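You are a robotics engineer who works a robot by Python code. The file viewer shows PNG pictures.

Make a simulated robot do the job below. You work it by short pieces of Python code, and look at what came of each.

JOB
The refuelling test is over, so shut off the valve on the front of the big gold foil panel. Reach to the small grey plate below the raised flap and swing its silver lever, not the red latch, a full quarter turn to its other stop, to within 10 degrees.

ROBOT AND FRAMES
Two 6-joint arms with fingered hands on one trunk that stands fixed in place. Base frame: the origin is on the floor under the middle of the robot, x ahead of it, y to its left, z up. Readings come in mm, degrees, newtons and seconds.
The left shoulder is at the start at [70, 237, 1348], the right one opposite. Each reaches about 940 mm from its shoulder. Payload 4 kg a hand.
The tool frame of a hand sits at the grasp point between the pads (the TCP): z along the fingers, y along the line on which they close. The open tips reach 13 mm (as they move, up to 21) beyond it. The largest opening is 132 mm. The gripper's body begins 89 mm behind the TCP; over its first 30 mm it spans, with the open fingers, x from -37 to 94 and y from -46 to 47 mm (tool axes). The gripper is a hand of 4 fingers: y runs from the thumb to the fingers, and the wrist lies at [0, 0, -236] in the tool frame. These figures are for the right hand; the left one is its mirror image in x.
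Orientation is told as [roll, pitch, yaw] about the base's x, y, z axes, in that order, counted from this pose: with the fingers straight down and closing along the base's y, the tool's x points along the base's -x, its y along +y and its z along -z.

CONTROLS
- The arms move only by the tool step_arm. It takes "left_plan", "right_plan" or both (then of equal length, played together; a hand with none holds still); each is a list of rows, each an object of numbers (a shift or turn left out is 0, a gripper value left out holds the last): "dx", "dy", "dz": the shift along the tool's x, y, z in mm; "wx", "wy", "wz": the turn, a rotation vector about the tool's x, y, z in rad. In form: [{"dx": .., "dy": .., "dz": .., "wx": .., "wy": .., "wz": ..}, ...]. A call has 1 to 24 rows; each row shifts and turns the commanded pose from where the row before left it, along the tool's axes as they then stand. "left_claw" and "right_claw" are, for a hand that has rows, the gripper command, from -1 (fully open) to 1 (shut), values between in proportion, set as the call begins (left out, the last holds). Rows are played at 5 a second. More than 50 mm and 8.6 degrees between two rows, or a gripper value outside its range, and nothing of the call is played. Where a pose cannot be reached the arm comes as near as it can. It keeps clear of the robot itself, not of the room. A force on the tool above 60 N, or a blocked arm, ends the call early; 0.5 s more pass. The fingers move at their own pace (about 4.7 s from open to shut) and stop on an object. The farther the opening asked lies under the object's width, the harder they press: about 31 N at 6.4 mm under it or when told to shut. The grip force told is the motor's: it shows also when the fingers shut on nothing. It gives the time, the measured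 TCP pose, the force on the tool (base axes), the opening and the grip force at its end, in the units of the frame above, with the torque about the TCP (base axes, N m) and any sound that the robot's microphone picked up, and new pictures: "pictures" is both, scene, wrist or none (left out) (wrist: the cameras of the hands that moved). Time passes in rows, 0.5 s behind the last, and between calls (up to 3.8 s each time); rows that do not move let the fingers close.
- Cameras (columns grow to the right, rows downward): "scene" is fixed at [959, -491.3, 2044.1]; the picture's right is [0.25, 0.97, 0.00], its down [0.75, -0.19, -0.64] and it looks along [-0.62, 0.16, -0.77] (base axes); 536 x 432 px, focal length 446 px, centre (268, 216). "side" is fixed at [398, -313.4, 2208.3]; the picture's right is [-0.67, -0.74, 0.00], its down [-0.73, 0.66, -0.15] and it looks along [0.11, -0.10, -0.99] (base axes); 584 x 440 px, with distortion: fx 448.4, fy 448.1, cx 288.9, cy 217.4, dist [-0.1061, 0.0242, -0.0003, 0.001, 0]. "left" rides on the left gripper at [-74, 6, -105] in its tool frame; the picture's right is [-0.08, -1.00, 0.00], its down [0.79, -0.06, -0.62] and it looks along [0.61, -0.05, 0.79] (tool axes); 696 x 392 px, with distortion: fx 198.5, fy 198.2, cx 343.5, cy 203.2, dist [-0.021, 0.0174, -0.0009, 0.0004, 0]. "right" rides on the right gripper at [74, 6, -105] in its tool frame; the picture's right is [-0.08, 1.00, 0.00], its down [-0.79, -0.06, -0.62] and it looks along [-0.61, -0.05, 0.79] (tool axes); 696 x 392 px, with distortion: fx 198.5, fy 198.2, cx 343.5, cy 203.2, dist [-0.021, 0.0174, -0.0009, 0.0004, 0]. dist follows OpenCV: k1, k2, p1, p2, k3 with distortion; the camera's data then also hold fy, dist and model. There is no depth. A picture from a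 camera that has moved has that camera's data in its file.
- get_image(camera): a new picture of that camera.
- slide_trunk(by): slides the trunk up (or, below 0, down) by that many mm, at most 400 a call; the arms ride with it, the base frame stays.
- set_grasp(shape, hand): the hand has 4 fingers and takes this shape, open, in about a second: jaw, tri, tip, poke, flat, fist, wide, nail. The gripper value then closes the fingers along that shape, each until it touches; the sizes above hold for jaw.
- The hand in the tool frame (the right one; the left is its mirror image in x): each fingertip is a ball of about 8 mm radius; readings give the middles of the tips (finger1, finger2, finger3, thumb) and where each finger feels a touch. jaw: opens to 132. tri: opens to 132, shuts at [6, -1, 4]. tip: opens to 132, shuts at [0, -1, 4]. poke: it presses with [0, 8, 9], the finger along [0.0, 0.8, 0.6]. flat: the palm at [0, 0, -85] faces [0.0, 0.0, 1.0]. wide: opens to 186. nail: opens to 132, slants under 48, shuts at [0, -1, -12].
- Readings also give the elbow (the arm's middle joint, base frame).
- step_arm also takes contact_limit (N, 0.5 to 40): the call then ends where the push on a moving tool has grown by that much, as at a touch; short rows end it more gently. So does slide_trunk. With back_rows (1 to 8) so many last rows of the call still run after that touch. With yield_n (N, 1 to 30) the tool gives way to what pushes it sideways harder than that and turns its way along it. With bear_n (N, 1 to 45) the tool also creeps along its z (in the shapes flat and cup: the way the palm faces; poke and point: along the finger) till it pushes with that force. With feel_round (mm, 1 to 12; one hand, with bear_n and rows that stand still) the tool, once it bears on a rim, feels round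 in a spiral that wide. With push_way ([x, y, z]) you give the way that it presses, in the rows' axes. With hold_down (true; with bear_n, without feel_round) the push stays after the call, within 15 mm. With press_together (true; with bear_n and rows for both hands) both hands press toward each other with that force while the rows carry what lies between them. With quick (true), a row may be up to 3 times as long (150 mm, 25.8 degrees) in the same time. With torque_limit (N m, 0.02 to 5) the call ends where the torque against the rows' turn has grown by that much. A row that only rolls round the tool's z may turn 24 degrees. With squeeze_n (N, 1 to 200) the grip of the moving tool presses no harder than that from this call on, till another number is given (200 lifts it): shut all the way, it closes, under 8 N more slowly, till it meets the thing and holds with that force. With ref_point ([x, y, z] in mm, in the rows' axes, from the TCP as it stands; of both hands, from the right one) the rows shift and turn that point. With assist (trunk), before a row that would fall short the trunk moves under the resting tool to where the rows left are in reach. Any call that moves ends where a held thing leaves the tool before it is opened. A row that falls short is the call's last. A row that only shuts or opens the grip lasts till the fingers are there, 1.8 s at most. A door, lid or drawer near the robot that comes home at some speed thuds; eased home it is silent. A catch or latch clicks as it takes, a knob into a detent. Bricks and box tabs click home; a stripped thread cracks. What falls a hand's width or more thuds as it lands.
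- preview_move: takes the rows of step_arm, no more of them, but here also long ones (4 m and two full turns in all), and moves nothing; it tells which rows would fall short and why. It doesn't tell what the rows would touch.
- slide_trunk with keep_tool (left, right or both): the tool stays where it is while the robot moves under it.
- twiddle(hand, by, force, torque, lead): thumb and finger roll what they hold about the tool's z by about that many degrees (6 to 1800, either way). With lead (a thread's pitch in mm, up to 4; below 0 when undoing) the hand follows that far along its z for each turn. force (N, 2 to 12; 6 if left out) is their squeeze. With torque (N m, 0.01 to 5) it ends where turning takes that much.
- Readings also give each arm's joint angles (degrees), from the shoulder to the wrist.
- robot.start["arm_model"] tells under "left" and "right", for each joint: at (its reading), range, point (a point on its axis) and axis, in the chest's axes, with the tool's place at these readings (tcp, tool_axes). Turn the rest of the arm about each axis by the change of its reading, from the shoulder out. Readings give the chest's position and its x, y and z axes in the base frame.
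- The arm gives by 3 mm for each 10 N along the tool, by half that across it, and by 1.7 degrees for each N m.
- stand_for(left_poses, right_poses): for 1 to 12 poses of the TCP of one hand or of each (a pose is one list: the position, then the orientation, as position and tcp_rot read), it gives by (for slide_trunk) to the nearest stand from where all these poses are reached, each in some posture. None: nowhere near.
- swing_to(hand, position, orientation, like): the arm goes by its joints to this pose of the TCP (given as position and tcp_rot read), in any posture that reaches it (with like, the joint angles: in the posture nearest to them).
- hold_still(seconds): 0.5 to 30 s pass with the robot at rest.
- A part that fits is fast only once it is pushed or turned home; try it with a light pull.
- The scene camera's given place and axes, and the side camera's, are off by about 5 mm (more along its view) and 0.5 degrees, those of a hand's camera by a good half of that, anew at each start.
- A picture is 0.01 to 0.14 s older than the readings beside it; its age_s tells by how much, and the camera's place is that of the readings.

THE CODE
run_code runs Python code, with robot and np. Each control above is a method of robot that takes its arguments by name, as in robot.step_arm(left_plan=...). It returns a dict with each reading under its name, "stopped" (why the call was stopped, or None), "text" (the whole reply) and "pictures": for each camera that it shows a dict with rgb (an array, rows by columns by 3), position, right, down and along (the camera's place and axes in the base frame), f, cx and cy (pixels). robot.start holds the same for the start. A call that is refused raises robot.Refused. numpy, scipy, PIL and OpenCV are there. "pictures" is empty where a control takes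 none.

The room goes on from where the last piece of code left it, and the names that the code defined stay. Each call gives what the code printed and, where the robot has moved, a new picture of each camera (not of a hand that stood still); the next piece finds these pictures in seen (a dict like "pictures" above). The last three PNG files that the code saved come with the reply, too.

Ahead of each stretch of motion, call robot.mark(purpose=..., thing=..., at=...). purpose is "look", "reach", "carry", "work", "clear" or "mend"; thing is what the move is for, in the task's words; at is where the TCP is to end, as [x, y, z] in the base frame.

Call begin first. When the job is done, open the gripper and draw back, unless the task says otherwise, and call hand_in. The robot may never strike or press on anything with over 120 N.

Request:
begin()

```text
The code runs in /workdir/runs/start0.
t: 0.0
left_position: [666.7, -34.6, 1360.5]
left_tcp_rot: [0.1, 0.2, 0.0]
left_force: [0.2, 0.3, 0.1]
left_ft_torque: [-0.03, -0.03, 0.01]
left_gripper_width: 131.8
left_finger_force: 0.0
left_shape: jaw
left_fingertips: [[-22.9, 74.0, 5.4], [0.1, 74.4, 4.9], [23.1, 74.3, 5.3], [0.4, -75.8, 3.3]]
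left_joint angles: [111.5, -22.7, 0.0, 2.3, 8.8, -112.2, 114.6]
left_elbow: [366.7, 99.9, 1498.7]
right_position: [339.6, -397.8, 1341.8]
right_tcp_rot: [0.0, 0.0, 0.0]
right_force: [0.9, 0.2, -0.2]
right_ft_torque: [-0.01, 0.01, 0.01]
right_gripper_width: 131.8
right_finger_force: 0.0
right_shape: jaw
right_fingertips: [[23.6, 73.6, 4.7], [0.0, 74.1, 5.2], [-22.4, 73.2, 4.8], [0.0, -75.6, 3.8]]
right_joint angles: [21.5, 125.9, 0.0, 123.0, -48.9, 90.5, 116.2]
right_elbow: [21.5, -525.8, 1555.5]
trunk travel left (down, up): [-830.0, 110.0]
chest position: [-0.2, -1.0, 1348.3]
chest axes: [[1.0, -0.0002, -0.0003], [0.0002, 1.0, 0.0001], [0.0003, -0.0001, 1.0]]
at 0 s; pictures: scene, right, left, side
```

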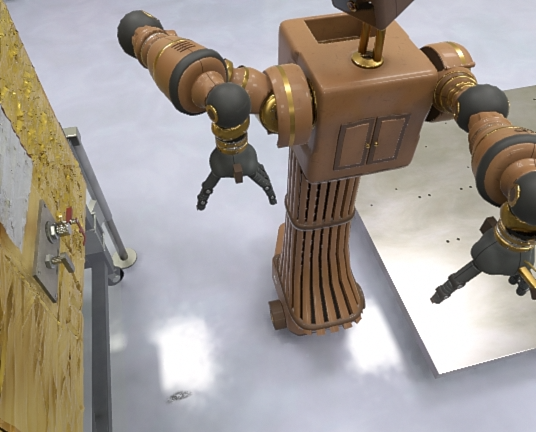

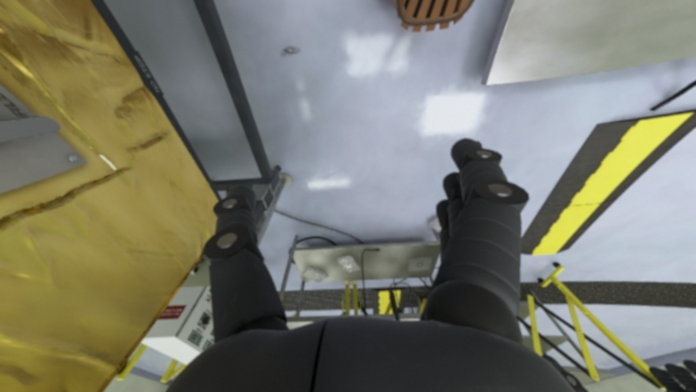

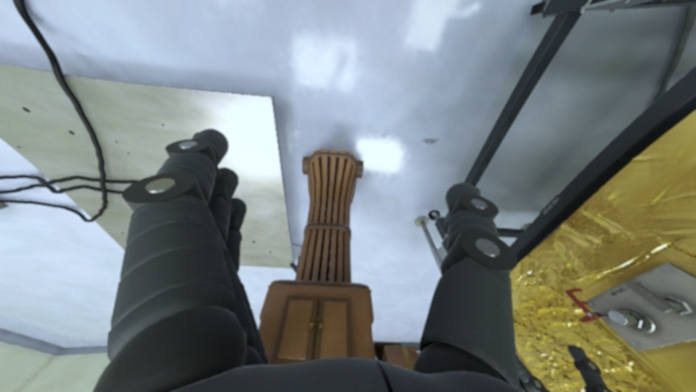

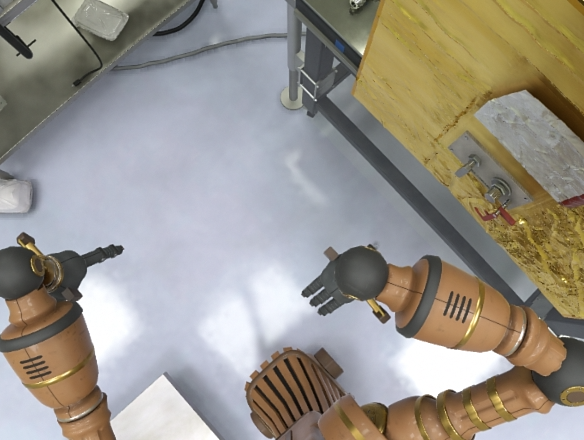

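```python
from PIL import Image
import cv2, json
S=robot.start
print(S.keys())
print(S['arm_model'])
P=S['pictures']
for k,p in P.items():
    print(k,{a:b for a,b in p.items() if a!='rgb'})
def crop(p,box,s,name):
    im=Image.fromarray(p['rgb']).crop(box)
    im=im.resize((im.width*s,im.height*s),Image.BICUBIC); im.save(name)
crop(P['scene'],(10,185,100,315),8,'a.png')
crop(P['side'],(435,115,545,240),8,'b.png')
crop(P['left'],(555,250,696,365),7,'c.png')
```

```text
dict_keys(['stopped', 'text', 't', 'left_position', 'left_tcp_rot', 'left_force', 'left_ft_torque', 'left_gripper_width', 'left_finger_force', 'left_shape', 'left_fingertips', 'left_joint angles', 'left_elbow', 'right_position', 'right_tcp_rot', 'right_force', 'right_ft_torque', 'right_gripper_width', 'right_finger_force', 'right_shape', 'right_fingertips', 'right_joint angles', 'right_elbow', 'trunk travel left (down, up)', 'chest position', 'chest axes', 'pictures', 'arm_model'])
{'left': {'at': [111.49, -22.73, 0.0, 2.29, 8.78, -112.15, 114.6], 'range': [[-66.0, 170.0], [-23.0, 147.0], [0.0, 0.0], [2.0, 144.0], [-164.0, 164.0], [-115.0, 115.0], [-172.0, 172.0]], 'point': [[69.6, 163.9, 0.3], [69.6, 236.9, 0.2], [161.9, 195.3, 36.6], [365.7, 98.4, 150.5], [470.3, 55.7, 162.9], [666.1, -34.0, 250.0], [666.0, -33.9, 195.0]], 'axis': [[0.0, -1.0, 0.0001], [-0.3666, 0.0001, 0.9304], [0.0, 0.0, 0.0], [-0.3596, -0.9223, -0.1415], [-0.8428, 0.3861, -0.375], [-0.4165, -0.9091, 0.0], [0.002, -0.0009, 1.0]], 'slides': [False, False, False, False, False, False, False], 'tcp': [665.6, -33.8, 13.6], 'tool_axes': [[-1.0, 0.0002, 0.002], [0.0002, 1.0, 0.0009], [-0.002, 0.0009, -1.0]]}, 'right': {'at': [21.45, 125.93, 0.0, 123.01, -48.91, 90.52, 116.17], 'range': [[-66.0, 170.0], [-23.0, 147.0], [0.0, 0.0], [2.0, 144.0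], [-164.0, 164.0], [-115.0, 115.0], [-172.0, 172.0]], 'point': [[69.6, -163.6, 0.3], [69.6, -236.6, 0.3], [46.5, -323.6, 59.0], [21.7, -526.7, 207.5], [130.0, -499.7, 229.1], [338.5, -397.3, 231.3], [338.5, -397.3, 176.3]], 'axis': [[0.0, -1.0, 0.0001], [-0.9306, 0.0, -0.366], [0.0, 0.0, 0.0], [-0.2964, 0.5869, 0.7535], [0.8974, 0.4411, 0.0094], [-0.4411, 0.8974, -0.0002], [0.0004, 0.0, -1.0]], 'slides': [False, False, False, False, False, False, False], 'tcp': [338.6, -397.3, -5.1], 'tool_axes': [[-1.0, 0.0, -0.0004], [0.0, 1.0, 0.0], [0.0004, 0.0, -1.0]]}}
scene {'position': array([ 959. , -491.3, 2044.1]), 'right': array([0.2466, 0.9691, 0.    ]), 'down': array([ 0.7475, -0.1902, -0.6364]), 'along': array([-0.6168,  0.1569, -0.7713]), 'f': 446.0, 'cx': 268.0, 'cy': 216.0, 'age_s': 0.043}
right {'position': array([ 265.4, -390.2, 1447.7]), 'right': array([7.860e-02, 9.969e-01, 3.000e-04]), 'down': array([ 0.7845, -0.062 ,  0.6171]), 'along': array([ 0.6151, -0.0483, -0.787 ]), 'f': 198.5, 'cx': 343.5, 'cy': 203.2, 'fy': 198.2, 'dist': array([-0.021 ,  0.0174, -0.0009,  0.0004,  0.    ]), 'model': 'radial', 'age_s': 0.028}
left {'position': array([ 741. ,  -30.1, 1465.4]), 'right': array([ 0.0768, -0.997 , -0.0013]), 'down': array([-0.7839, -0.0612,  0.618 ]), 'along': array([-0.6162, -0.0465, -0.7863]), 'f': 198.5, 'cx': 343.5, 'cy': 203.2, 'fy': 198.2, 'dist': array([-0.021 ,  0.0174, -0.0009,  0.0004,  0.    ]), 'model': 'radial', 'age_s': 0.026}
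side {'position': array([ 398. , -313.4, 2208.3]), 'right': array([-0.6722, -0.7404,  0.    ]), 'down': array([-0.7322,  0.6648, -0.1478]), 'along': array([ 0.1094, -0.0993, -0.989 ]), 'f': 448.4, 'cx': 288.9, 'cy': 217.4, 'fy': 448.1, 'dist': array([-0.1061,  0.0242, -0.0003,  0.001 ,  0.    ]), 'model': 'radial', 'age_s': 0.034}
at 0 s; pictures: a.png, b.png, c.png
```

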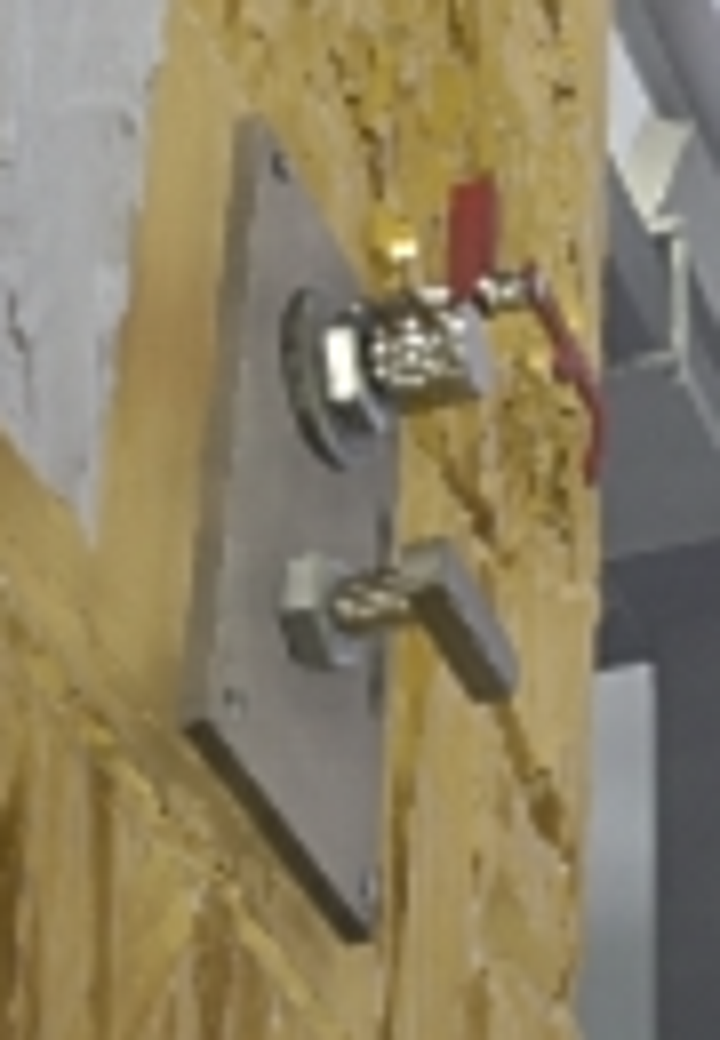

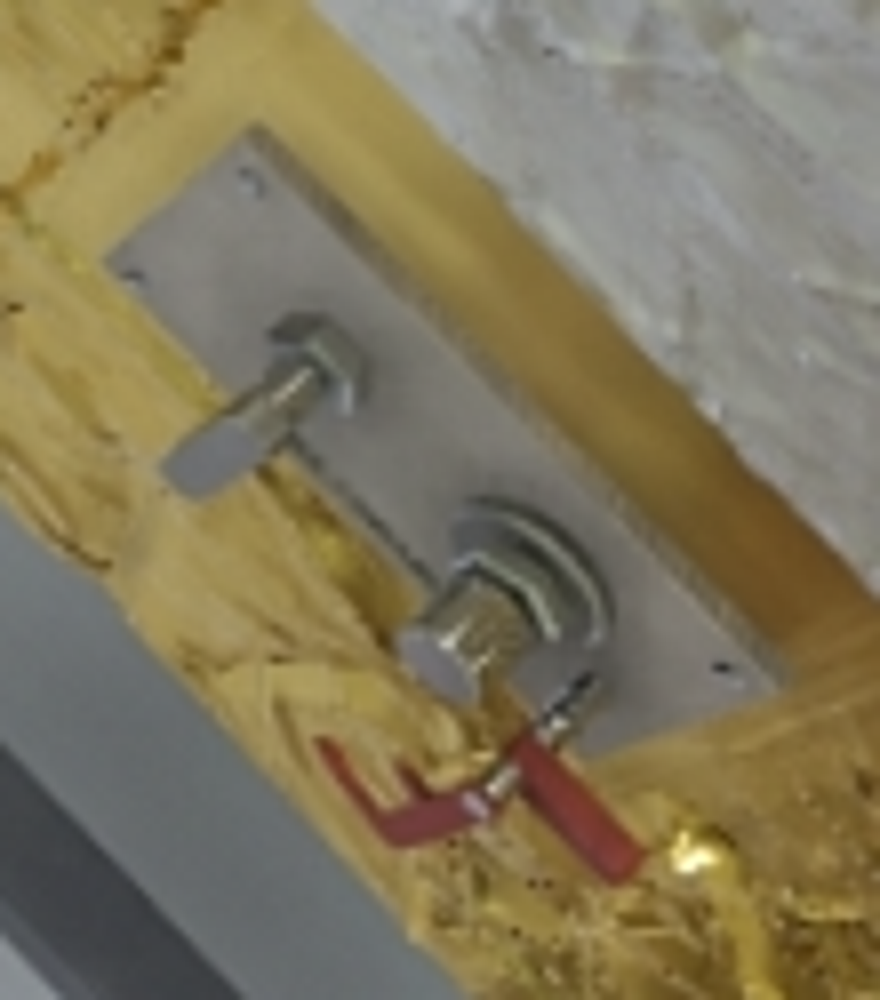

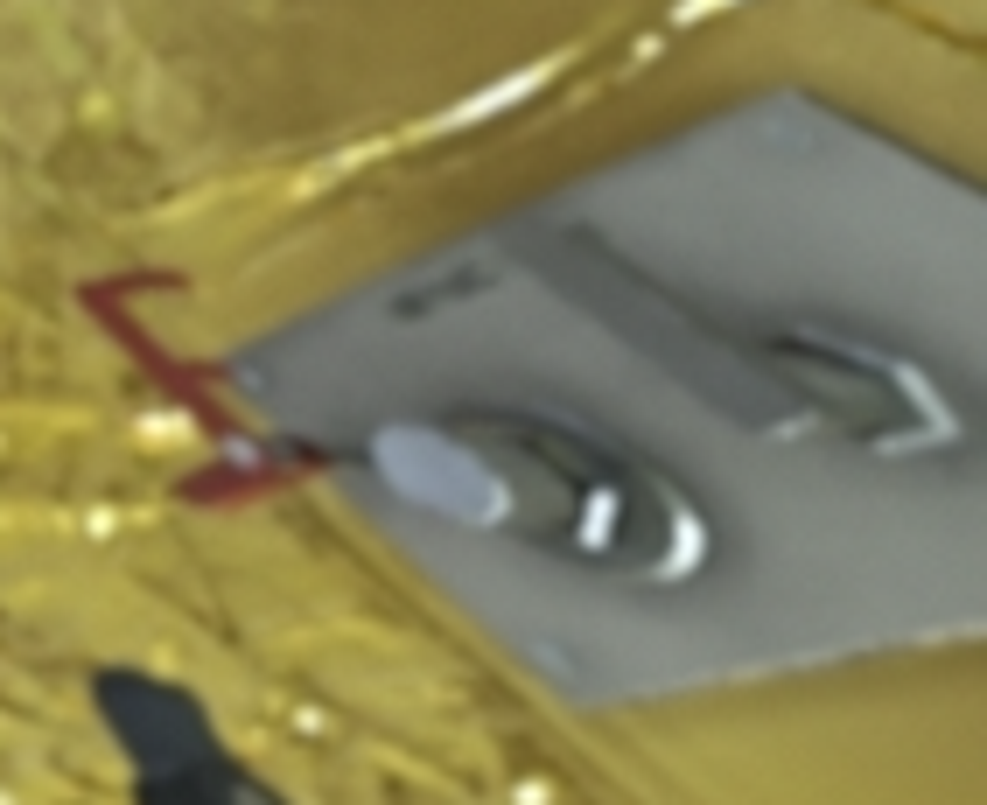

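```python
np.set_printoptions(precision=2,suppress=True)
def Kd(p):
    K=np.array([[p['f'],0,p['cx']],[0,p.get('fy',p['f']),p['cy']],[0,0,1]],float)
    return K,np.array(p.get('dist',np.zeros(5)),float)
def ray(p,uv):
    K,d=Kd(p)
    n=cv2.undistortPointsIter(np.array([[uv]],float),K,d,None,None,(3,200,1e-10))[0,0]
    v=p['right']*n[0]+p['down']*n[1]+p['along']
    return np.array(p['position']),v/np.linalg.norm(v)
def proj(p,X):
    X=np.atleast_2d(X).astype(float)
    K,d=Kd(p)
    R=np.array([p['right'],p['down'],p['along']])
    Y=(X-p['position'])@R.T
    return cv2.projectPoints(Y,np.zeros(3),np.zeros(3),K,d)[0][:,0]
def tri(obs):
    A=np.zeros((3,3));b=np.zeros(3);rs=[]
    for p,uv in obs:
        o,v=ray(p,uv);M=np.eye(3)-np.outer(v,v);A+=M;b+=M@o;rs.append((o,M))
    X=np.linalg.solve(A,b)
    return X,np.array([np.linalg.norm(M@(X-o)) for o,M in rs])
def c2(o,s): return lambda u,v:(o[0]+(u+.5)/s-.5,o[1]+(v+.5)/s-.5)
sc=lambda u,v:(P['scene'],c2((10,185),8)(u,v))
sd=lambda u,v:(P['side'],c2((435,115),8)(u,v))
lf=lambda u,v:(P['left'],c2((555,250),7)(u,v))
pts={'screw tb':[sc(280,165),sd(722,668),lf(550,660)],
'screw tf':[sc(235,697),sd(250,180)],
'screw bf':[sc(367,885),sd(132,273),lf(785,133)],
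'corner tb':[sc(262,115),sd(778,692),lf(583,708)],
'corner tf':[sc(207,720),sd(247,137)],
'corner bf':[sc(372,937),sd(105,265),lf(785,88)],
'cap':[sc(475,350),sd(435,665),lf(435,472)],
'lever top':[sc(445,560),sd(180,485),lf(765,425)],
'lever bot':[sc(512,685),lf(510,232)],
'latch tip':[sc(592,482),sd(323,740),lf(185,280)],
'latch tail':[sc(475,183),sd(630,870),lf(180,495)],
'latch pivot':[sc(535,285),sd(478,805),lf(238,450)],
}
for k,o in pts.items(): print(k,*tri(o))
crop(P['right'],(0,60,140,220),6,'a.png')
crop(P['side'],(420,60,584,260),5,'b.png')
crop(P['scene'],(0,80,140,330),4,'c.png')
```

```text
screw tb [ 183.61 -821.16 1268.51] [2.77 2.38 1.57]
screw tf [ 371.46 -819.15 1273.91] [2.05 2.05]
screw bf [ 371.39 -822.92 1173.62] [3.93 1.83 2.4 ]
corner tb [ 173.05 -823.57 1279.18] [2.23 2.25 1.82]
corner tf [ 380.83 -823.74 1279.55] [1.4 1.4]
corner bf [ 380.35 -825.16 1162.28] [3.47 2.08 3.2 ]
cap [ 234.34 -778.98 1230.93] [2.76 1.84 1.47]
lever top [ 322.33 -767.72 1245.75] [12.89 13.95  1.7 ]
lever bot [ 316.09 -784.79 1181.59] [0.79 0.79]
latch tip [ 230.15 -769.46 1158.75] [1.57 0.99 0.83]
latch tail [ 147.54 -788.34 1208.78] [3.35 2.77 2.05]
latch pivot [ 193.35 -769.37 1209.42] [2.8  2.21 0.87]
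at 0 s; pictures: a.png, b.png, c.png
```

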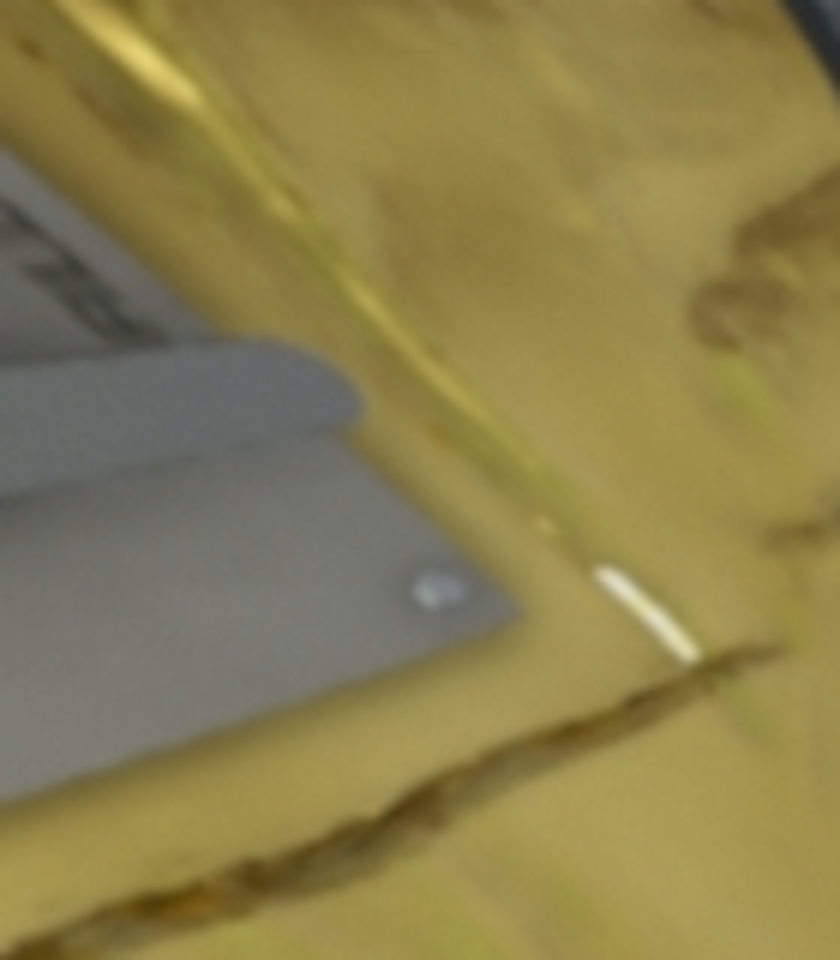

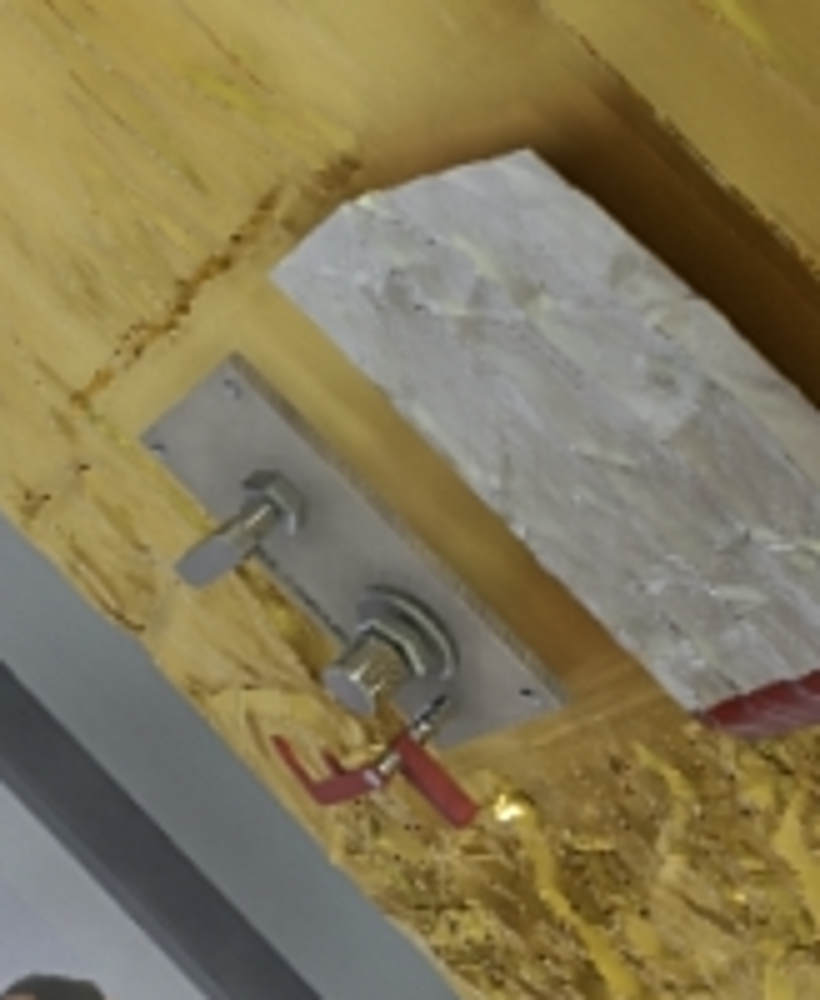

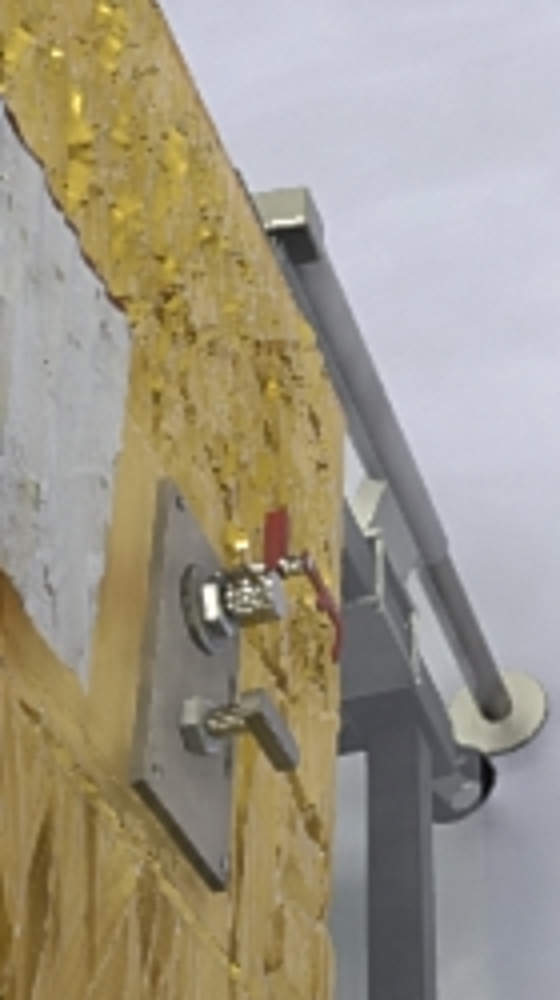

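```python
rt=lambda u,v:(P['right'],c2((0,60),6)(u,v))
pts={
'screw bf':[sc(367,885),sd(132,273),lf(785,133),rt(440,590)],
'corner bf':[sc(372,937),sd(105,265),lf(785,88),rt(527,612)],
'lever top':[sc(445,560),sd(243,432),lf(765,425)],
'lever bot':[sc(512,685),lf(510,232),sd(175,487),rt(335,365)],
'nut':[sc(325,610),sd(310,372),lf(850,395)],
'flap low front':[(P['scene'],c2((0,80),4)(88,700)),(P['side'],c2((420,60),5)(272,273))],
'flap low back':[(P['scene'],c2((0,80),4)(131,322)),(P['side'],c2((420,60),5)(690,715))],
}
for k,o in pts.items(): print(k,*tri(o))
def rect(p,y,xr=(420,130),zr=(1310,1130),s=3):
    xs=np.linspace(xr[0],xr[1],int(abs(xr[0]-xr[1])*s)+1);zs=np.linspace(zr[0],zr[1],int(abs(zr[0]-zr[1])*s)+1)
    X,Z=np.meshgrid(xs,zs)
    uv=proj(p,np.stack([X.ravel(),np.full(X.size,y),Z.ravel()],1)).astype(np.float32)
    im=cv2.remap(p['rgb'],uv[:,0].reshape(X.shape),uv[:,1].reshape(X.shape),cv2.INTER_CUBIC)
    im=np.ascontiguousarray(im)
    for x in range(int(np.ceil(min(xr)/20)*20),int(max(xr))+1,20):
        u=int(abs(x-xr[0])*s);cv2.line(im,(u,0),(u,8),(255,255,255),1);cv2.putText(im,str(x),(u-12,20),0,0.35,(255,255,255))
        for z in range(int(np.ceil(min(zr)/20)*20),int(max(zr))+1,20):
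            v=int(abs(z-zr[0])*s);cv2.circle(im,(u,v),1,(0,255,255),-1)
    for z in range(int(np.ceil(min(zr)/20)*20),int(max(zr))+1,20):
        v=int(abs(z-zr[0])*s);cv2.putText(im,str(z),(2,v+4),0,0.35,(255,255,255))
    return im
for y,n in ((-823,'a.png'),(-782,'b.png')):
    ims=[rect(P[k],y,s=2.5) for k in ('scene','side','left','right')]
    Image.fromarray(np.vstack([np.hstack(ims[:2]),np.hstack(ims[2:])])).save(n)
```

```text
screw bf [ 369.94 -823.41 1167.09] [ 6.72  3.19  4.53 10.11]
corner bf [ 379.73 -824.82 1156.39] [ 6.73  0.85  5.64 10.74]
lever top [ 318.85 -779.19 1244.48] [2.95 2.54 1.46]
lever bot [ 316.18 -782.07 1175.99] [ 5.5   5.96  1.58 10.84]
nut [ 318.82 -814.25 1232.52] [3.4  3.04 1.57]
flap low front [ 396.34 -813.96 1368.39] [0.22 0.22]
flap low back [ 160.33 -803.62 1385.32] [2.94 2.94]
at 0 s; pictures: a.png, b.png
```

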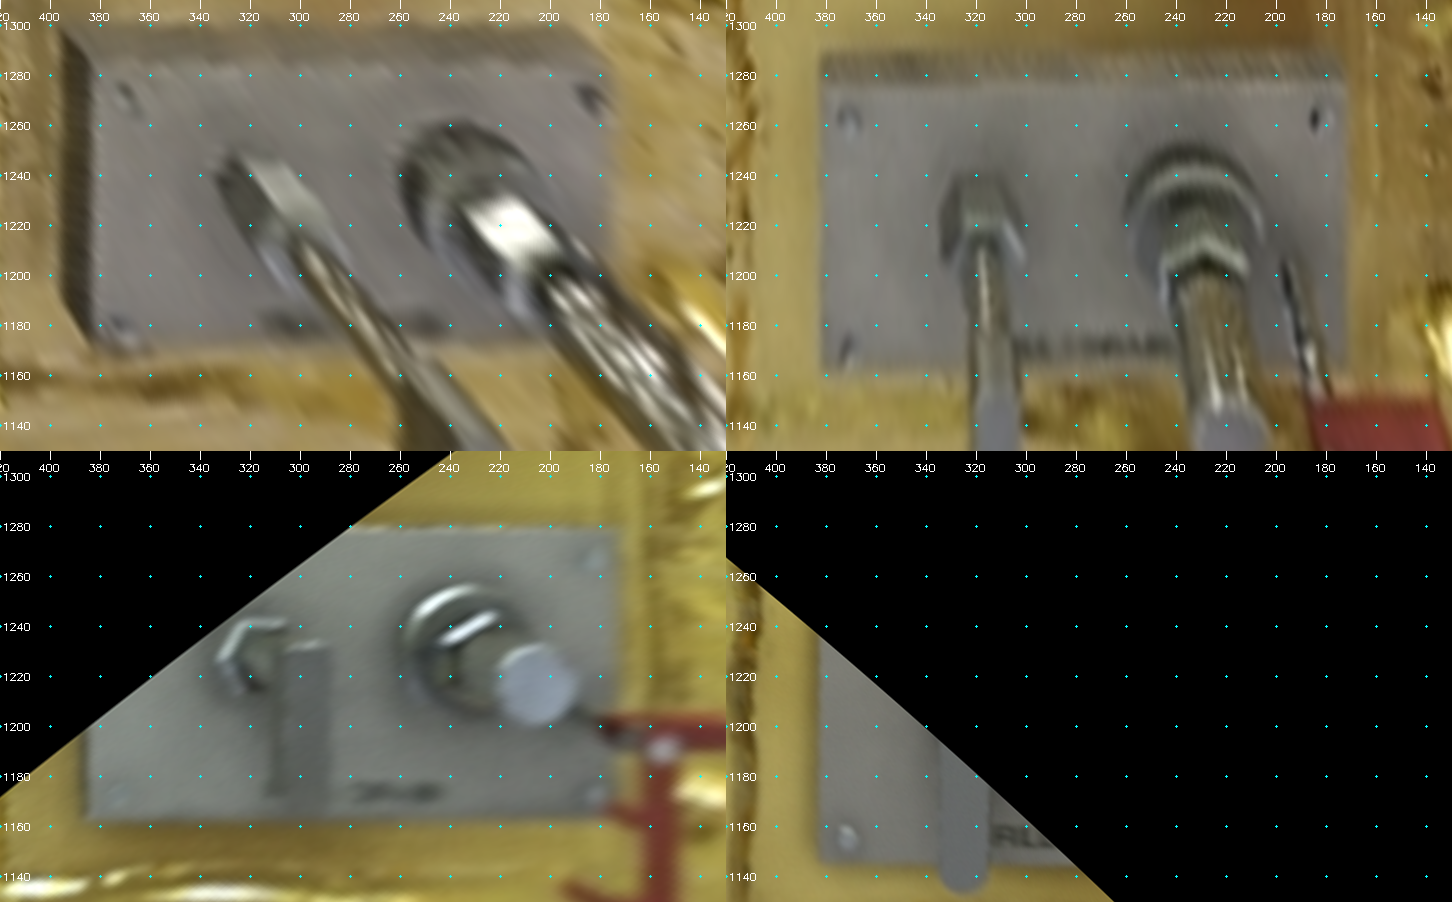

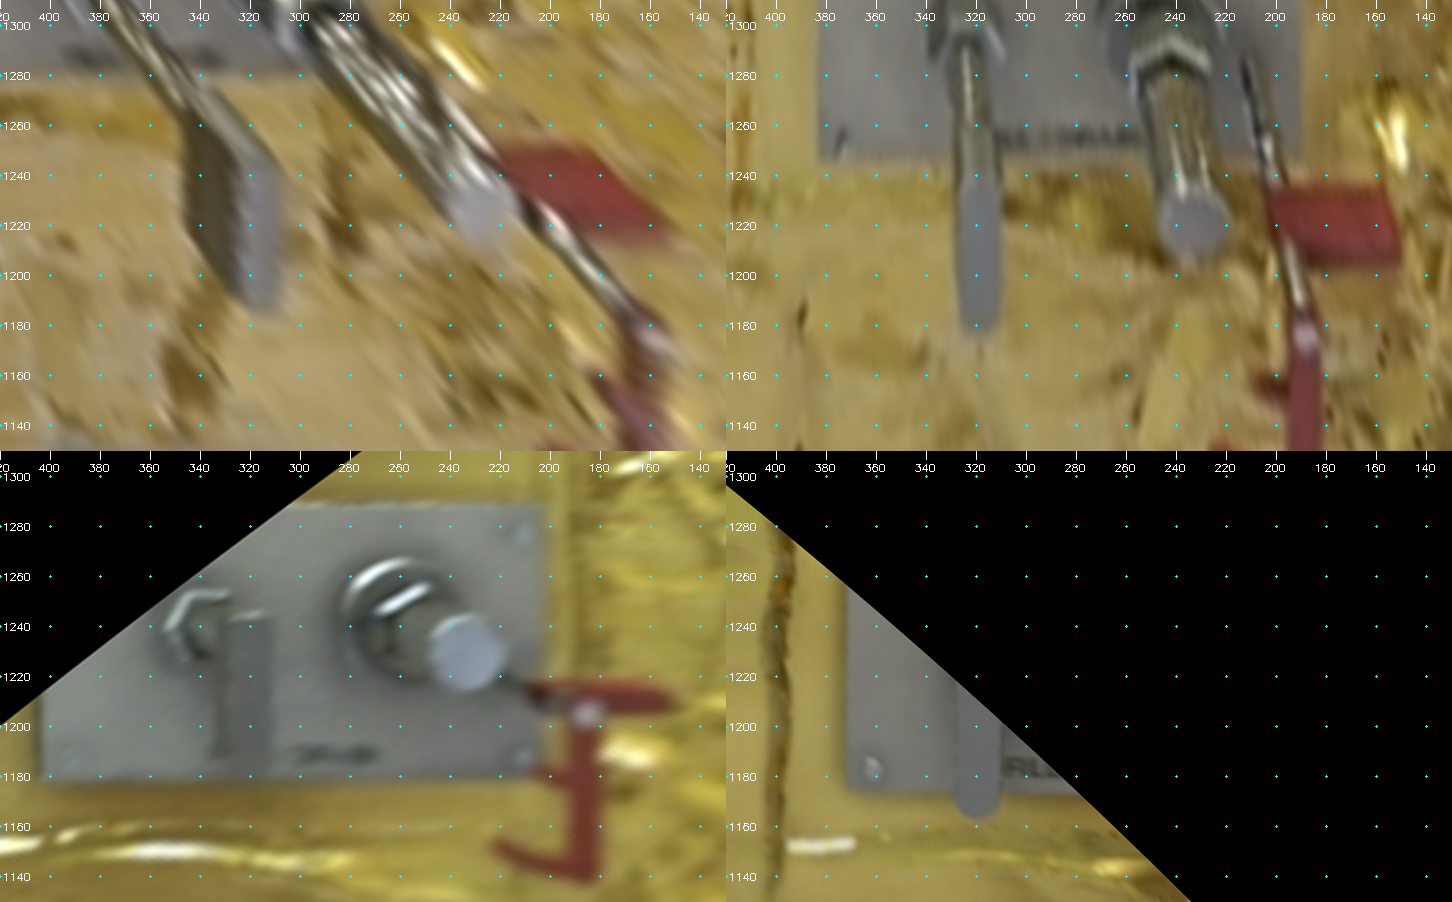

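```python
from scipy.spatial.transform import Rotation as Rot, Slerp
from scipy.optimize import least_squares
R0=np.diag([-1.,1,-1])
def Rof(rpy): return Rot.from_euler('xyz',rpy,degrees=True).as_matrix()@R0
def rpyof(R): return Rot.from_matrix(R@R0.T).as_euler('xyz',degrees=True)
M=S['arm_model']['right']; CH=np.array(S['chest position'])
def fk(q):
    R=np.eye(3);t=np.zeros(3);ps=[]
    for i in range(7):
        a=np.array(M['axis'][i]);p=np.array(M['point'][i]);ps.append(R@p+t+CH)
        if np.linalg.norm(a)<.5: continue
        Ri=Rot.from_rotvec(a/np.linalg.norm(a)*np.radians(q[i]-M['at'][i])).as_matrix()
        t=t+R@(p-Ri@p);R=R@Ri
    return R@np.array(M['tcp'])+t+CH,R@np.array(M['tool_axes']).T,ps
def ik(p,R,q0):
    def f(q):
        a,b,_=fk(q);return np.r_[a-p,300*Rot.from_matrix(b@R.T).as_rotvec(),q[2]]
    r=least_squares(f,q0);return r.x,r.cost
o,v=ray(P['side'],c2((420,60),5)(527,150));print('flap top if x=396',o,v)
for uv in [(527,150),(345,205),(820,410)]:
    o,v=ray(P['side'],c2((420,60),5)(*uv));print([o+v*(y-o[1])/v[1] for y in (-800,-760,-720)])
p0=np.array(S['right_position']);Rs=Rof(S['right_tcp_rot'])
RA=np.array([[0,0,1],[-1,0,0],[0,-1,0]],float).T
RB=np.array([[0,0,-1],[1,0,0],[0,-1,0]],float).T
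piv=np.array([319,-783,1231.])
for nm,Rg in (('A',RA),('B',RB)):
    print(nm,np.linalg.det(Rg),rpyof(Rg),np.degrees(Rot.from_matrix(Rs.T@Rg).magnitude()))
    q=np.array(S['right_joint angles']);sl=Slerp([0,1],Rot.from_matrix([Rs,Rg]))
    pg=np.array([319,-690,1205.])
    for s in np.linspace(0,1,9):
        q,c=ik(p0+(pg-p0)*s,sl(s).as_matrix(),q);print(' ',q,round(c,2),fk(q)[2][3],fk(q)[2][5])
    qg,c=ik(piv+[0,0,-26],Rg,q);print(' grasp',qg)
    for sg in (1,-1):
        q=qg
        for a in (30,60,90):
            T=Rot.from_rotvec(np.array([0,-1,0])*np.radians(a*sg)).as_matrix()
            q,c=ik(piv+T@[0,0,-26],T@Rg,q);print('  turn',a*sg,q,round(c,2))
```

```text
flap top if x=396 [ 398.  -313.4 2208.3] [-0.03 -0.59 -0.8 ]
[array([ 369.53, -800.  , 1551.22]), array([ 371.87, -760.  , 1605.23]), array([ 374.21, -720.  , 1659.25])]
[array([ 396.44, -800.  , 1458.22]), array([ 396.57, -760.  , 1519.87]), array([ 396.69, -720.  , 1581.53])]
[array([ 248.28, -800.  , 1563.61]), array([ 260.59, -760.  , 1616.61]), array([ 272.9, -720. , 1669.6])]
solution.py:74: UserWarning: Gimbal lock detected. Setting third angle to zero since it is not possible to uniquely determine all angles.
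A 1.0 [-90.  90.   0.] 119.99999999999999
  [ 21.07 126.12  -0.   123.04 -48.91  90.1  116.12] 0.0 [  22.53 -527.01 1557.  ] [ 339.59 -397.8  1578.2 ]
  [ 13.07 130.09   0.   121.32 -54.02  93.42 105.14] 0.0 [  47.55 -511.66 1580.55] [ 369.66 -396.32 1555.73]
  [  6.1  131.94  -0.   121.28 -61.97  96.53  96.82] 0.0 [  74.95 -504.07 1590.15] [ 392.13 -392.06 1522.89]
  [ -0.09 131.41   0.   122.67 -72.49 100.25  90.66] 0.0 [ 100.96 -506.3  1585.64] [ 405.3  -387.8  1480.75]
  [ -5.63 127.71  -0.   125.01 -85.85 106.06  85.52] 0.0 [ 121.92 -521.04 1563.74] [ 408.1  -386.31 1431.01]
  [ -10.1   119.     -0.    127.64 -103.68  116.     78.31] 0.0 [ 130.57 -550.96 1514.28] [ 400.16 -390.19 1375.9 ]
  [  -5.61   89.94    0.    129.73 -147.94  138.08   45.78] 0.0 [ 100.47 -595.94 1345.3 ] [ 381.86 -401.67 1318.02]
  [ -17.52   89.94   -0.    127.33 -164.97  133.32   35.74] 217.76 [  99.11 -595.94 1338.98] [ 376.33 -413.66 1251.84]
  [ -29.93   89.95    0.    122.51 -180.06  126.86   29.87] 836.51 [  96.36 -595.94 1332.86] [ 360.74 -438.71 1181.02]
 grasp [ -29.93   89.97    0.    104.59 -180.03  112.04   29.9 ]
  turn 30 [ -28.1    89.97   -0.    104.47 -180.03  111.07   58.07] 1635.81
  turn 60 [ -25.66   89.97   -0.    104.43 -180.03  110.65   85.63] 1452.99
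  turn 90 [ -23.13   89.97   -0.    104.45 -180.03  110.87  113.1 ] 1547.38
  turn -30 [ -30.65   89.97   -0.    104.73 -180.03  113.32    0.62] 2815.43
  turn -60 [ -29.93   89.97   -0.    104.86 -180.03  114.58  -30.11] 3639.38
  turn -90 [ -27.77   89.97   -0.    104.96 -180.03  115.48  -62.27] 4295.7
B 1.0 [-90. -90.   0.] 119.99999999999999
  [ 21.07 126.12  -0.   123.04 -48.91  90.1  116.12] 0.0 [  22.53 -527.01 1557.  ] [ 339.59 -397.8  1578.2 ]
  [ 36.24  99.99   0.   130.33 -71.48 111.14 137.04] 0.0 [  57.8  -590.49 1417.29] [ 304.38 -396.31 1555.73]
  [ 38.88  89.96  -0.   135.64 -87.06 122.86 147.36] 279.42 [  93.85 -595.94 1368.1 ] [ 297.04 -373.62 1532.3 ]
  [  32.48   89.94   -0.    140.97 -101.87  124.82  155.93] 1038.14 [  95.93 -595.94 1365.16] [ 297.7  -350.3  1494.08]
  [  21.13   89.92    0.    145.04 -120.    126.91  165.51] 1924.25 [  98.71 -595.94 1359.48] [ 305.05 -333.93 1439.78]
  [   5.53   89.9     0.    145.56 -140.95  128.55  175.4 ] 2539.61 [ 100.55 -595.94 1351.12] [ 318.47 -331.91 1372.81]
  [ -10.27   89.91   -0.    141.08 -160.31  128.86  185.86] 2557.36 [ 100.06 -595.94 1342.61] [ 335.26 -349.81 1300.53]
  [ -22.33   89.93   -0.    132.62 -173.5   128.    197.54] 1884.34 [  98.17 -595.94 1336.46] [ 350.46 -387.67 1233.31]
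  [ -29.94   89.95    0.    122.51 -180.06  126.86  209.89] 835.72 [  96.36 -595.94 1332.85] [ 360.71 -438.72 1180.97]
 grasp [ -29.94   89.97   -0.    104.59 -180.03  112.03  209.91]
  turn 30 [ -28.11   89.97   -0.    104.47 -180.03  111.07  238.08] 1633.77
  turn 60 [ -25.66   89.97    0.    104.42 -180.03  110.64  265.63] 1450.72
  turn 90 [ -23.13   89.97    0.    104.45 -180.03  110.86  293.1 ] 1545.23
  turn -30 [ -30.67   89.97   -0.    104.73 -180.03  113.32  180.63] 2815.39
  turn -60 [ -29.93   89.97    0.    104.87 -180.03  114.59  149.9 ] 3641.15
  turn -90 [ -27.77   89.97    0.    104.96 -180.03  115.48  117.74] 4299.1
at 0 s; pictures: none, as the robot has not moved
```

```python
import warnings; warnings.filterwarnings('ignore')
rg=np.array(M['range'],float);rg[2]=[-1e-3,1e-3]
def ikb(p,R,q0,h=0):
    def f(q):
        a,b,_=fk(q);return np.r_[a+[0,0,h]-p,300*Rot.from_matrix(b@R.T).as_rotvec()]
    r=least_squares(f,np.clip(q0,rg[:,0]+1e-4,rg[:,1]-1e-4),bounds=(rg[:,0],rg[:,1]),max_nfev=60);return r.x,np.sqrt(2*r.cost)
def turnpose(a,Rg,off=(0,0,-26)):
    T=Rot.from_rotvec(np.array([0,-1,0])*np.radians(a)).as_matrix();return piv+T@np.array(off),T@Rg
for nm,Rg in (('A',RA),('B',RB)):
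    poses=[list(map(float,np.r_[turnpose(a,Rg)[0],rpyof(turnpose(a,Rg)[1])])) for a in (0,30,60,90)]
    poses.append(list(map(float,np.r_[319,-720,1205,rpyof(Rg)])))
    r=robot.stand_for(right_poses=poses);print(nm,r['text'])
for h in (60,80,100,110):
    print('h',h)
    q=np.array([0,125,0,110,-100,100,80.])
    for y in (-640,-700,-750):
        q,c=ikb(np.array([319,y,1205]),RA,q,h);print(' y',y,q,round(c,1))
    for a in (0,45,90,-45,-90):
        q,c=ikb(*turnpose(a,RA),q,h);print(' a',a,q,round(c,1))
```

```text
A by: -500.0
B by: -500.0
h 60
 y -640 [ -57.12  126.92    0.    122.73 -135.05  114.95   79.53] 33.2
 y -700 [ -53.08  112.73    0.    115.16 -152.47  114.72   64.65] 36.9
 y -750 [ -49.92  105.25    0.    108.71 -161.21  112.09   55.76] 40.7
 a 0 [ -49.63  103.58    0.    102.96 -163.33  107.46   53.36] 45.3
 a 45 [ -46.78  103.84    0.    102.75 -163.51  106.41   95.39] 37.7
 a 90 [ -43.11  103.48    0.    102.86 -163.64  106.85  136.76] 40.7
 a -45 [ -51.14  105.04    0.    102.74 -160.43  108.68   10.71] 62.2
 a -90 [ -48.31  104.07    0.    103.21 -161.25  110.55  -37.31] 74.7
h 80
 y -640 [ -60.16  126.35    0.    122.31 -136.85  114.93   81.59] 21.9
 y -700 [ -56.72  114.44    0.    114.89 -151.37  113.89   68.36] 28.0
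 y -750 [ -53.88  107.04    0.    108.   -159.54  110.34   60.11] 32.8
 a 0 [ -53.45  104.94    0.    102.38 -162.24  105.83   57.35] 36.6
 a 45 [ -50.16  104.34    0.    102.45 -163.37  105.09   98.71] 28.7
 a 90 [ -46.51  103.95    0.    102.6  -163.66  105.67  140.07] 32.2
 a -45 [ -54.61  105.56    0.    102.47 -160.35  107.37   13.79] 52.3
 a -90 [ -52.05  104.83    0.    102.92 -160.93  109.28  -33.35] 65.3
h 100
 y -640 [ -62.48  125.55    0.    121.89 -138.67  114.74   82.91] 11.4
 y -700 [ -60.18  115.19    0.    114.27 -150.88  112.79   71.71] 18.6
 y -750 [ -57.95  108.93    0.    107.22 -158.26  108.58   64.27] 24.4
 a 0 [ -56.94  106.1     0.    101.97 -161.48  104.28   60.76] 27.3
 a 45 [ -53.57  105.2     0.    102.05 -163.11  103.66  102.04] 19.4
 a 90 [ -49.67  104.48    0.    102.33 -163.57  104.33  143.09] 23.4
 a -45 [ -58.21  106.64    0.    102.04 -159.57  105.78   17.4 ] 42.8
 a -90 [ -56.18  106.09    0.    102.38 -159.4   107.59  -29.25] 56.5
h 110
 y -640 [ -63.37  125.15    0.    121.84 -139.73  114.5    83.3 ] 8.5
 y -700 [ -62.06  116.21    0.    113.77 -150.15  111.97   73.73] 14.7
 y -750 [ -60.25  110.39    0.    106.62 -156.88  107.47   66.76] 21.0
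 a 0 [ -58.77  106.6     0.    101.72 -161.47  103.52   62.53] 22.1
 a 45 [ -55.06  105.63    0.    101.89 -162.95  102.9   103.48] 14.7
 a 90 [ -51.31  104.76    0.    102.14 -163.53  103.69  144.69] 18.8
 a -45 [ -59.97  106.98    0.    101.87 -159.93  105.14   19.17] 37.1
 a -90 [ -57.24  105.57    0.    102.6  -160.78  107.22  -28.93] 50.0
at 0 s; pictures: scene, side
```

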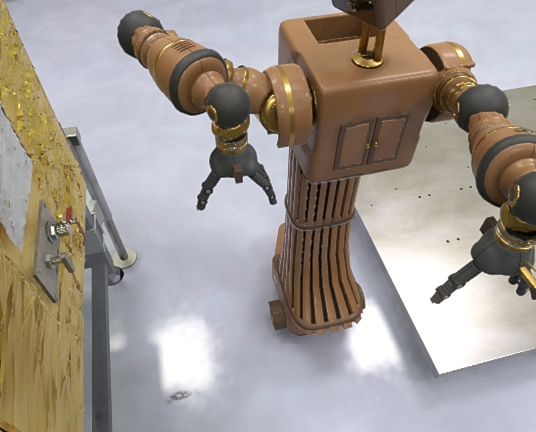

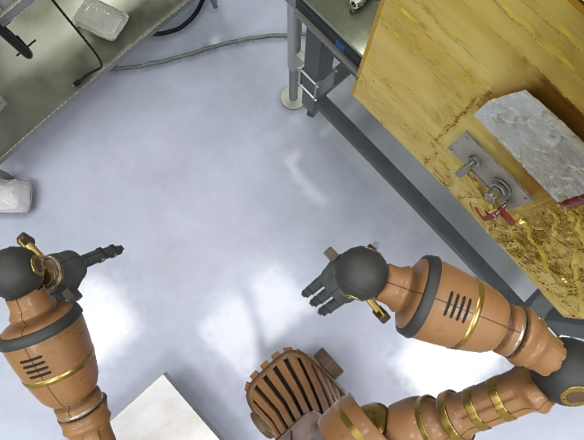

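```python
print('floor plate corner',*tri([(P['scene'],(438,374)),(P['side'],(165,373)),(P['left'],(272,96))]))
for h in (-450,-500,-550):
  for nm,Rg in (('A',RA),('B',RB)):
    print('h',h,nm)
    q=np.array(S['right_joint angles']);sl=Slerp([0,1],Rot.from_matrix([Rs,Rg]))
    pa=p0+[0,0,h];pg=np.array([319,-690,1205.])
    for s in np.linspace(0,1,7):
        q,c=ikb(pa+(pg-pa)*s,sl(s).as_matrix(),q,h)
        if h==-500 or c>1: print(' ',q,round(c,1),fk(q)[2][3]+[0,0,h])
    qg,c=ikb(*turnpose(0,Rg),q,h);print(' grasp',qg,round(c,1),fk(qg)[2][3]+[0,0,h])
    for sg in (1,-1):
        q=qg
        for a in (45,95):
            q,c=ikb(*turnpose(a*sg,Rg),q,h);print('  a',a*sg,q,round(c,1))
```

```text
floor plate corner [478.36 372.12 161.1 ] [7.   5.88 9.19]
h -450 A
  [ 13.28 139.5    0.   113.16 -48.45  98.24  92.87] 7.6 [  37.14 -470.25 1171.03]
  [  9.24 145.38   0.   107.02 -57.65 106.28  73.37] 14.0 [  52.8  -441.12 1194.72]
  [  8.49 146.76   0.   105.36 -73.56 111.34  54.85] 18.5 [  55.95 -433.93 1199.7 ]
  [  9.66 146.92   0.   106.01 -91.64 112.49  36.02] 7.1 [  49.73 -433.08 1199.91]
  [  14.94  141.45    0.    107.85 -113.55  110.92   14.63] 3.5 [  27.25 -460.82 1177.49]
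  [  25.3   129.62    0.    108.78 -137.93  104.73  -12.75] 8.9 [  -0.13 -513.54 1118.61]
 grasp [  26.81  118.78    0.     96.39 -149.72   96.66  -23.62] 12.8 [  19.39 -551.63 1066.73]
  a 45 [  24.59  119.33    0.     95.87 -150.55   95.1    23.26] 0.1
  a 95 [  21.46  123.99    0.     92.7  -146.27   91.82   75.02] 4.2
  a -45 [  30.93  117.28    0.     97.25 -151.19   97.6   -72.46] 13.5
  a -95 [  30.95  120.13    0.     95.57 -148.77   95.7  -122.92] 10.1
h -450 B
  [ 30.91 127.02   0.   123.42 -59.78  94.46 126.24] 1.1 [ -14.72 -523.65 1099.81]
  [  33.78  127.91    0.    118.28 -122.98  104.75  157.75] 1.7 [ -27.13 -520.26 1099.03]
  [  27.39  126.3     0.    110.18 -141.63  105.91  164.65] 3.3 [  -0.55 -526.33 1101.4 ]
 grasp [  27.78  117.75    0.     96.94 -151.07   97.03  155.67] 10.4 [  19.2  -554.69 1060.83]
  a 45 [  50.57   98.55    0.    101.36 -163.75   97.06  171.9 ] 63.6
  a 95 [  85.37   78.39    0.     91.58 -164.     90.56  172.  ] 187.3
  a -45 [  31.91  116.12    0.     97.77 -152.52   97.95  106.66] 11.1
  a -95 [  32.67  117.99    0.     96.71 -151.31   96.35   55.51] 5.0
h -500 A
  [ 21.14 125.99   0.   123.05 -48.98  90.19 116.18] 0.2 [  22.52 -527.47 1056.36]
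  [ 13.27 140.69   0.   112.05 -47.59  98.59  91.65] 7.5 [  36.06 -464.52 1125.7 ]
  [  9.6  146.25   0.   104.87 -57.23 107.47  71.18] 17.7 [  50.42 -436.59 1147.64]
  [  9.61 146.96   0.   102.75 -74.38 112.35  51.39] 29.0 [  49.94 -432.91 1150.03]
  [ 11.22 147.     0.   102.82 -93.57 112.69  30.98] 22.3 [  41.46 -432.7  1149.5 ]
  [  14.3   146.14    0.    102.06 -110.89  107.65   10.  ] 0.3 [  26.05 -437.16 1144.71]
  [  22.92  137.39    0.    101.9  -131.49   98.16  -14.02] 4.0 [  -4.63 -480.14 1103.7 ]
 grasp [  23.05  127.06    0.     90.39 -142.42   90.61  -22.82] 4.2 [  13.51 -523.51 1059.59]
  a 45 [  19.55  129.13    0.     88.44 -141.     88.56   24.46] 2.3
  a 95 [  16.16  133.16    0.     84.12 -136.99   85.38   74.83] 3.7
  a -45 [  26.61  126.03    0.     91.26 -143.49   91.31  -70.86] 3.9
  a -95 [  26.1   128.85    0.     88.83 -140.94   89.25 -121.84] 2.2
h -500 B
  [ 21.14 125.99   0.   123.05 -48.98  90.19 116.18] 0.2 [  22.52 -527.47 1056.36]
  [ 30.59 128.93   0.   122.33 -58.37  93.84 124.81] 0.3 [ -18.37 -516.31 1058.36]
  [ 35.5  133.19   0.   121.16 -69.3   94.61 131.65] 0.5 [ -47.67 -498.8  1066.44]
  [ 36.83 136.5    0.   119.61 -82.55  94.52 139.28] 0.6 [ -61.5  -484.21 1075.38]
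  [ 35.21 137.68   0.   117.01 -98.34  95.48 148.07] 0.1 [ -57.92 -478.81 1083.1 ]
  [  30.95  136.87    0.    112.09 -116.06   97.64  156.81] 0.2 [ -38.41 -482.52 1088.97]
  [  23.85  135.99    0.    102.99 -133.31   98.85  165.43] 1.4 [  -6.34 -486.48 1097.  ]
 grasp [  23.36  126.71    0.     90.7  -142.93   90.77  157.03] 3.0 [  13.08 -524.82 1057.69]
  a 45 [  49.8   102.94    0.     99.51 -160.57   91.49  171.8 ] 80.0
  a 95 [  86.82   77.86    0.     91.56 -164.     86.59  172.  ] 184.0
  a -45 [  26.93  125.67    0.     91.54 -143.98   91.46  108.96] 2.8
  a -95 [  26.73  128.11    0.     89.45 -141.91   89.54   57.9 ] 0.3
h -550 A
  [ 13.71 140.91   0.   111.12 -47.07  99.38  90.94] 10.3 [  33.73 -463.47 1076.26]
  [ 10.2  146.63   0.   102.76 -57.16 108.79  69.2 ] 23.5 [  47.07 -434.61 1098.72]
  [ 10.68 146.99   0.   100.18 -75.48 113.2   47.99] 41.1 [  44.33 -432.71 1099.75]
  [ 12.52 147.     0.    99.74 -95.73 112.54  26.21] 39.0 [  34.64 -432.68 1098.8 ]
  [  15.19  147.      0.     97.74 -112.37  105.33    4.68] 17.3 [  20.71 -432.68 1096.86]
 grasp [  18.3   134.9     0.     82.1  -134.76   84.45  -23.95] 0.8 [  19.53 -491.36 1048.61]
  a 45 [  14.42  137.04    0.     79.04 -132.57   82.34   22.5 ] 2.1
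  a 95 [  11.17  140.07    0.     74.01 -129.12   79.48   71.5 ] 3.7
  a -45 [  21.33  134.28    0.     82.87 -135.46   84.92  -71.36] 0.2
  a -95 [  21.11  136.2     0.     80.26 -133.58   83.02 -123.11] 2.7
h -550 B
  [ 34.77 136.32   0.   118.64 -67.01  93.34 129.04] 2.2 [ -52.82 -484.99 1029.35]
  [ 35.59 140.68   0.   115.63 -79.36  92.14 135.83] 3.1 [ -66.64 -464.57 1042.25]
  [ 33.38 143.05   0.   111.57 -94.2   91.59 144.39] 2.5 [ -62.17 -452.9  1054.95]
 grasp [  18.37  134.91    0.     81.96 -134.58   84.32  155.76] 1.7 [  19.23 -491.33 1048.58]
  a 45 [  23.94  134.54    0.     73.61 -123.2    72.79  171.91] 113.6
  a 95 [-16.66 145.67   0.     2.08 -67.59  62.11 172.  ] 183.8
  a -45 [  21.32  134.3     0.     82.83 -135.42   84.9   108.63] 0.4
  a -95 [  21.03  136.25    0.     80.16 -133.46   82.96   56.8 ] 2.4
at 0 s; pictures: none, as the robot has not moved
```

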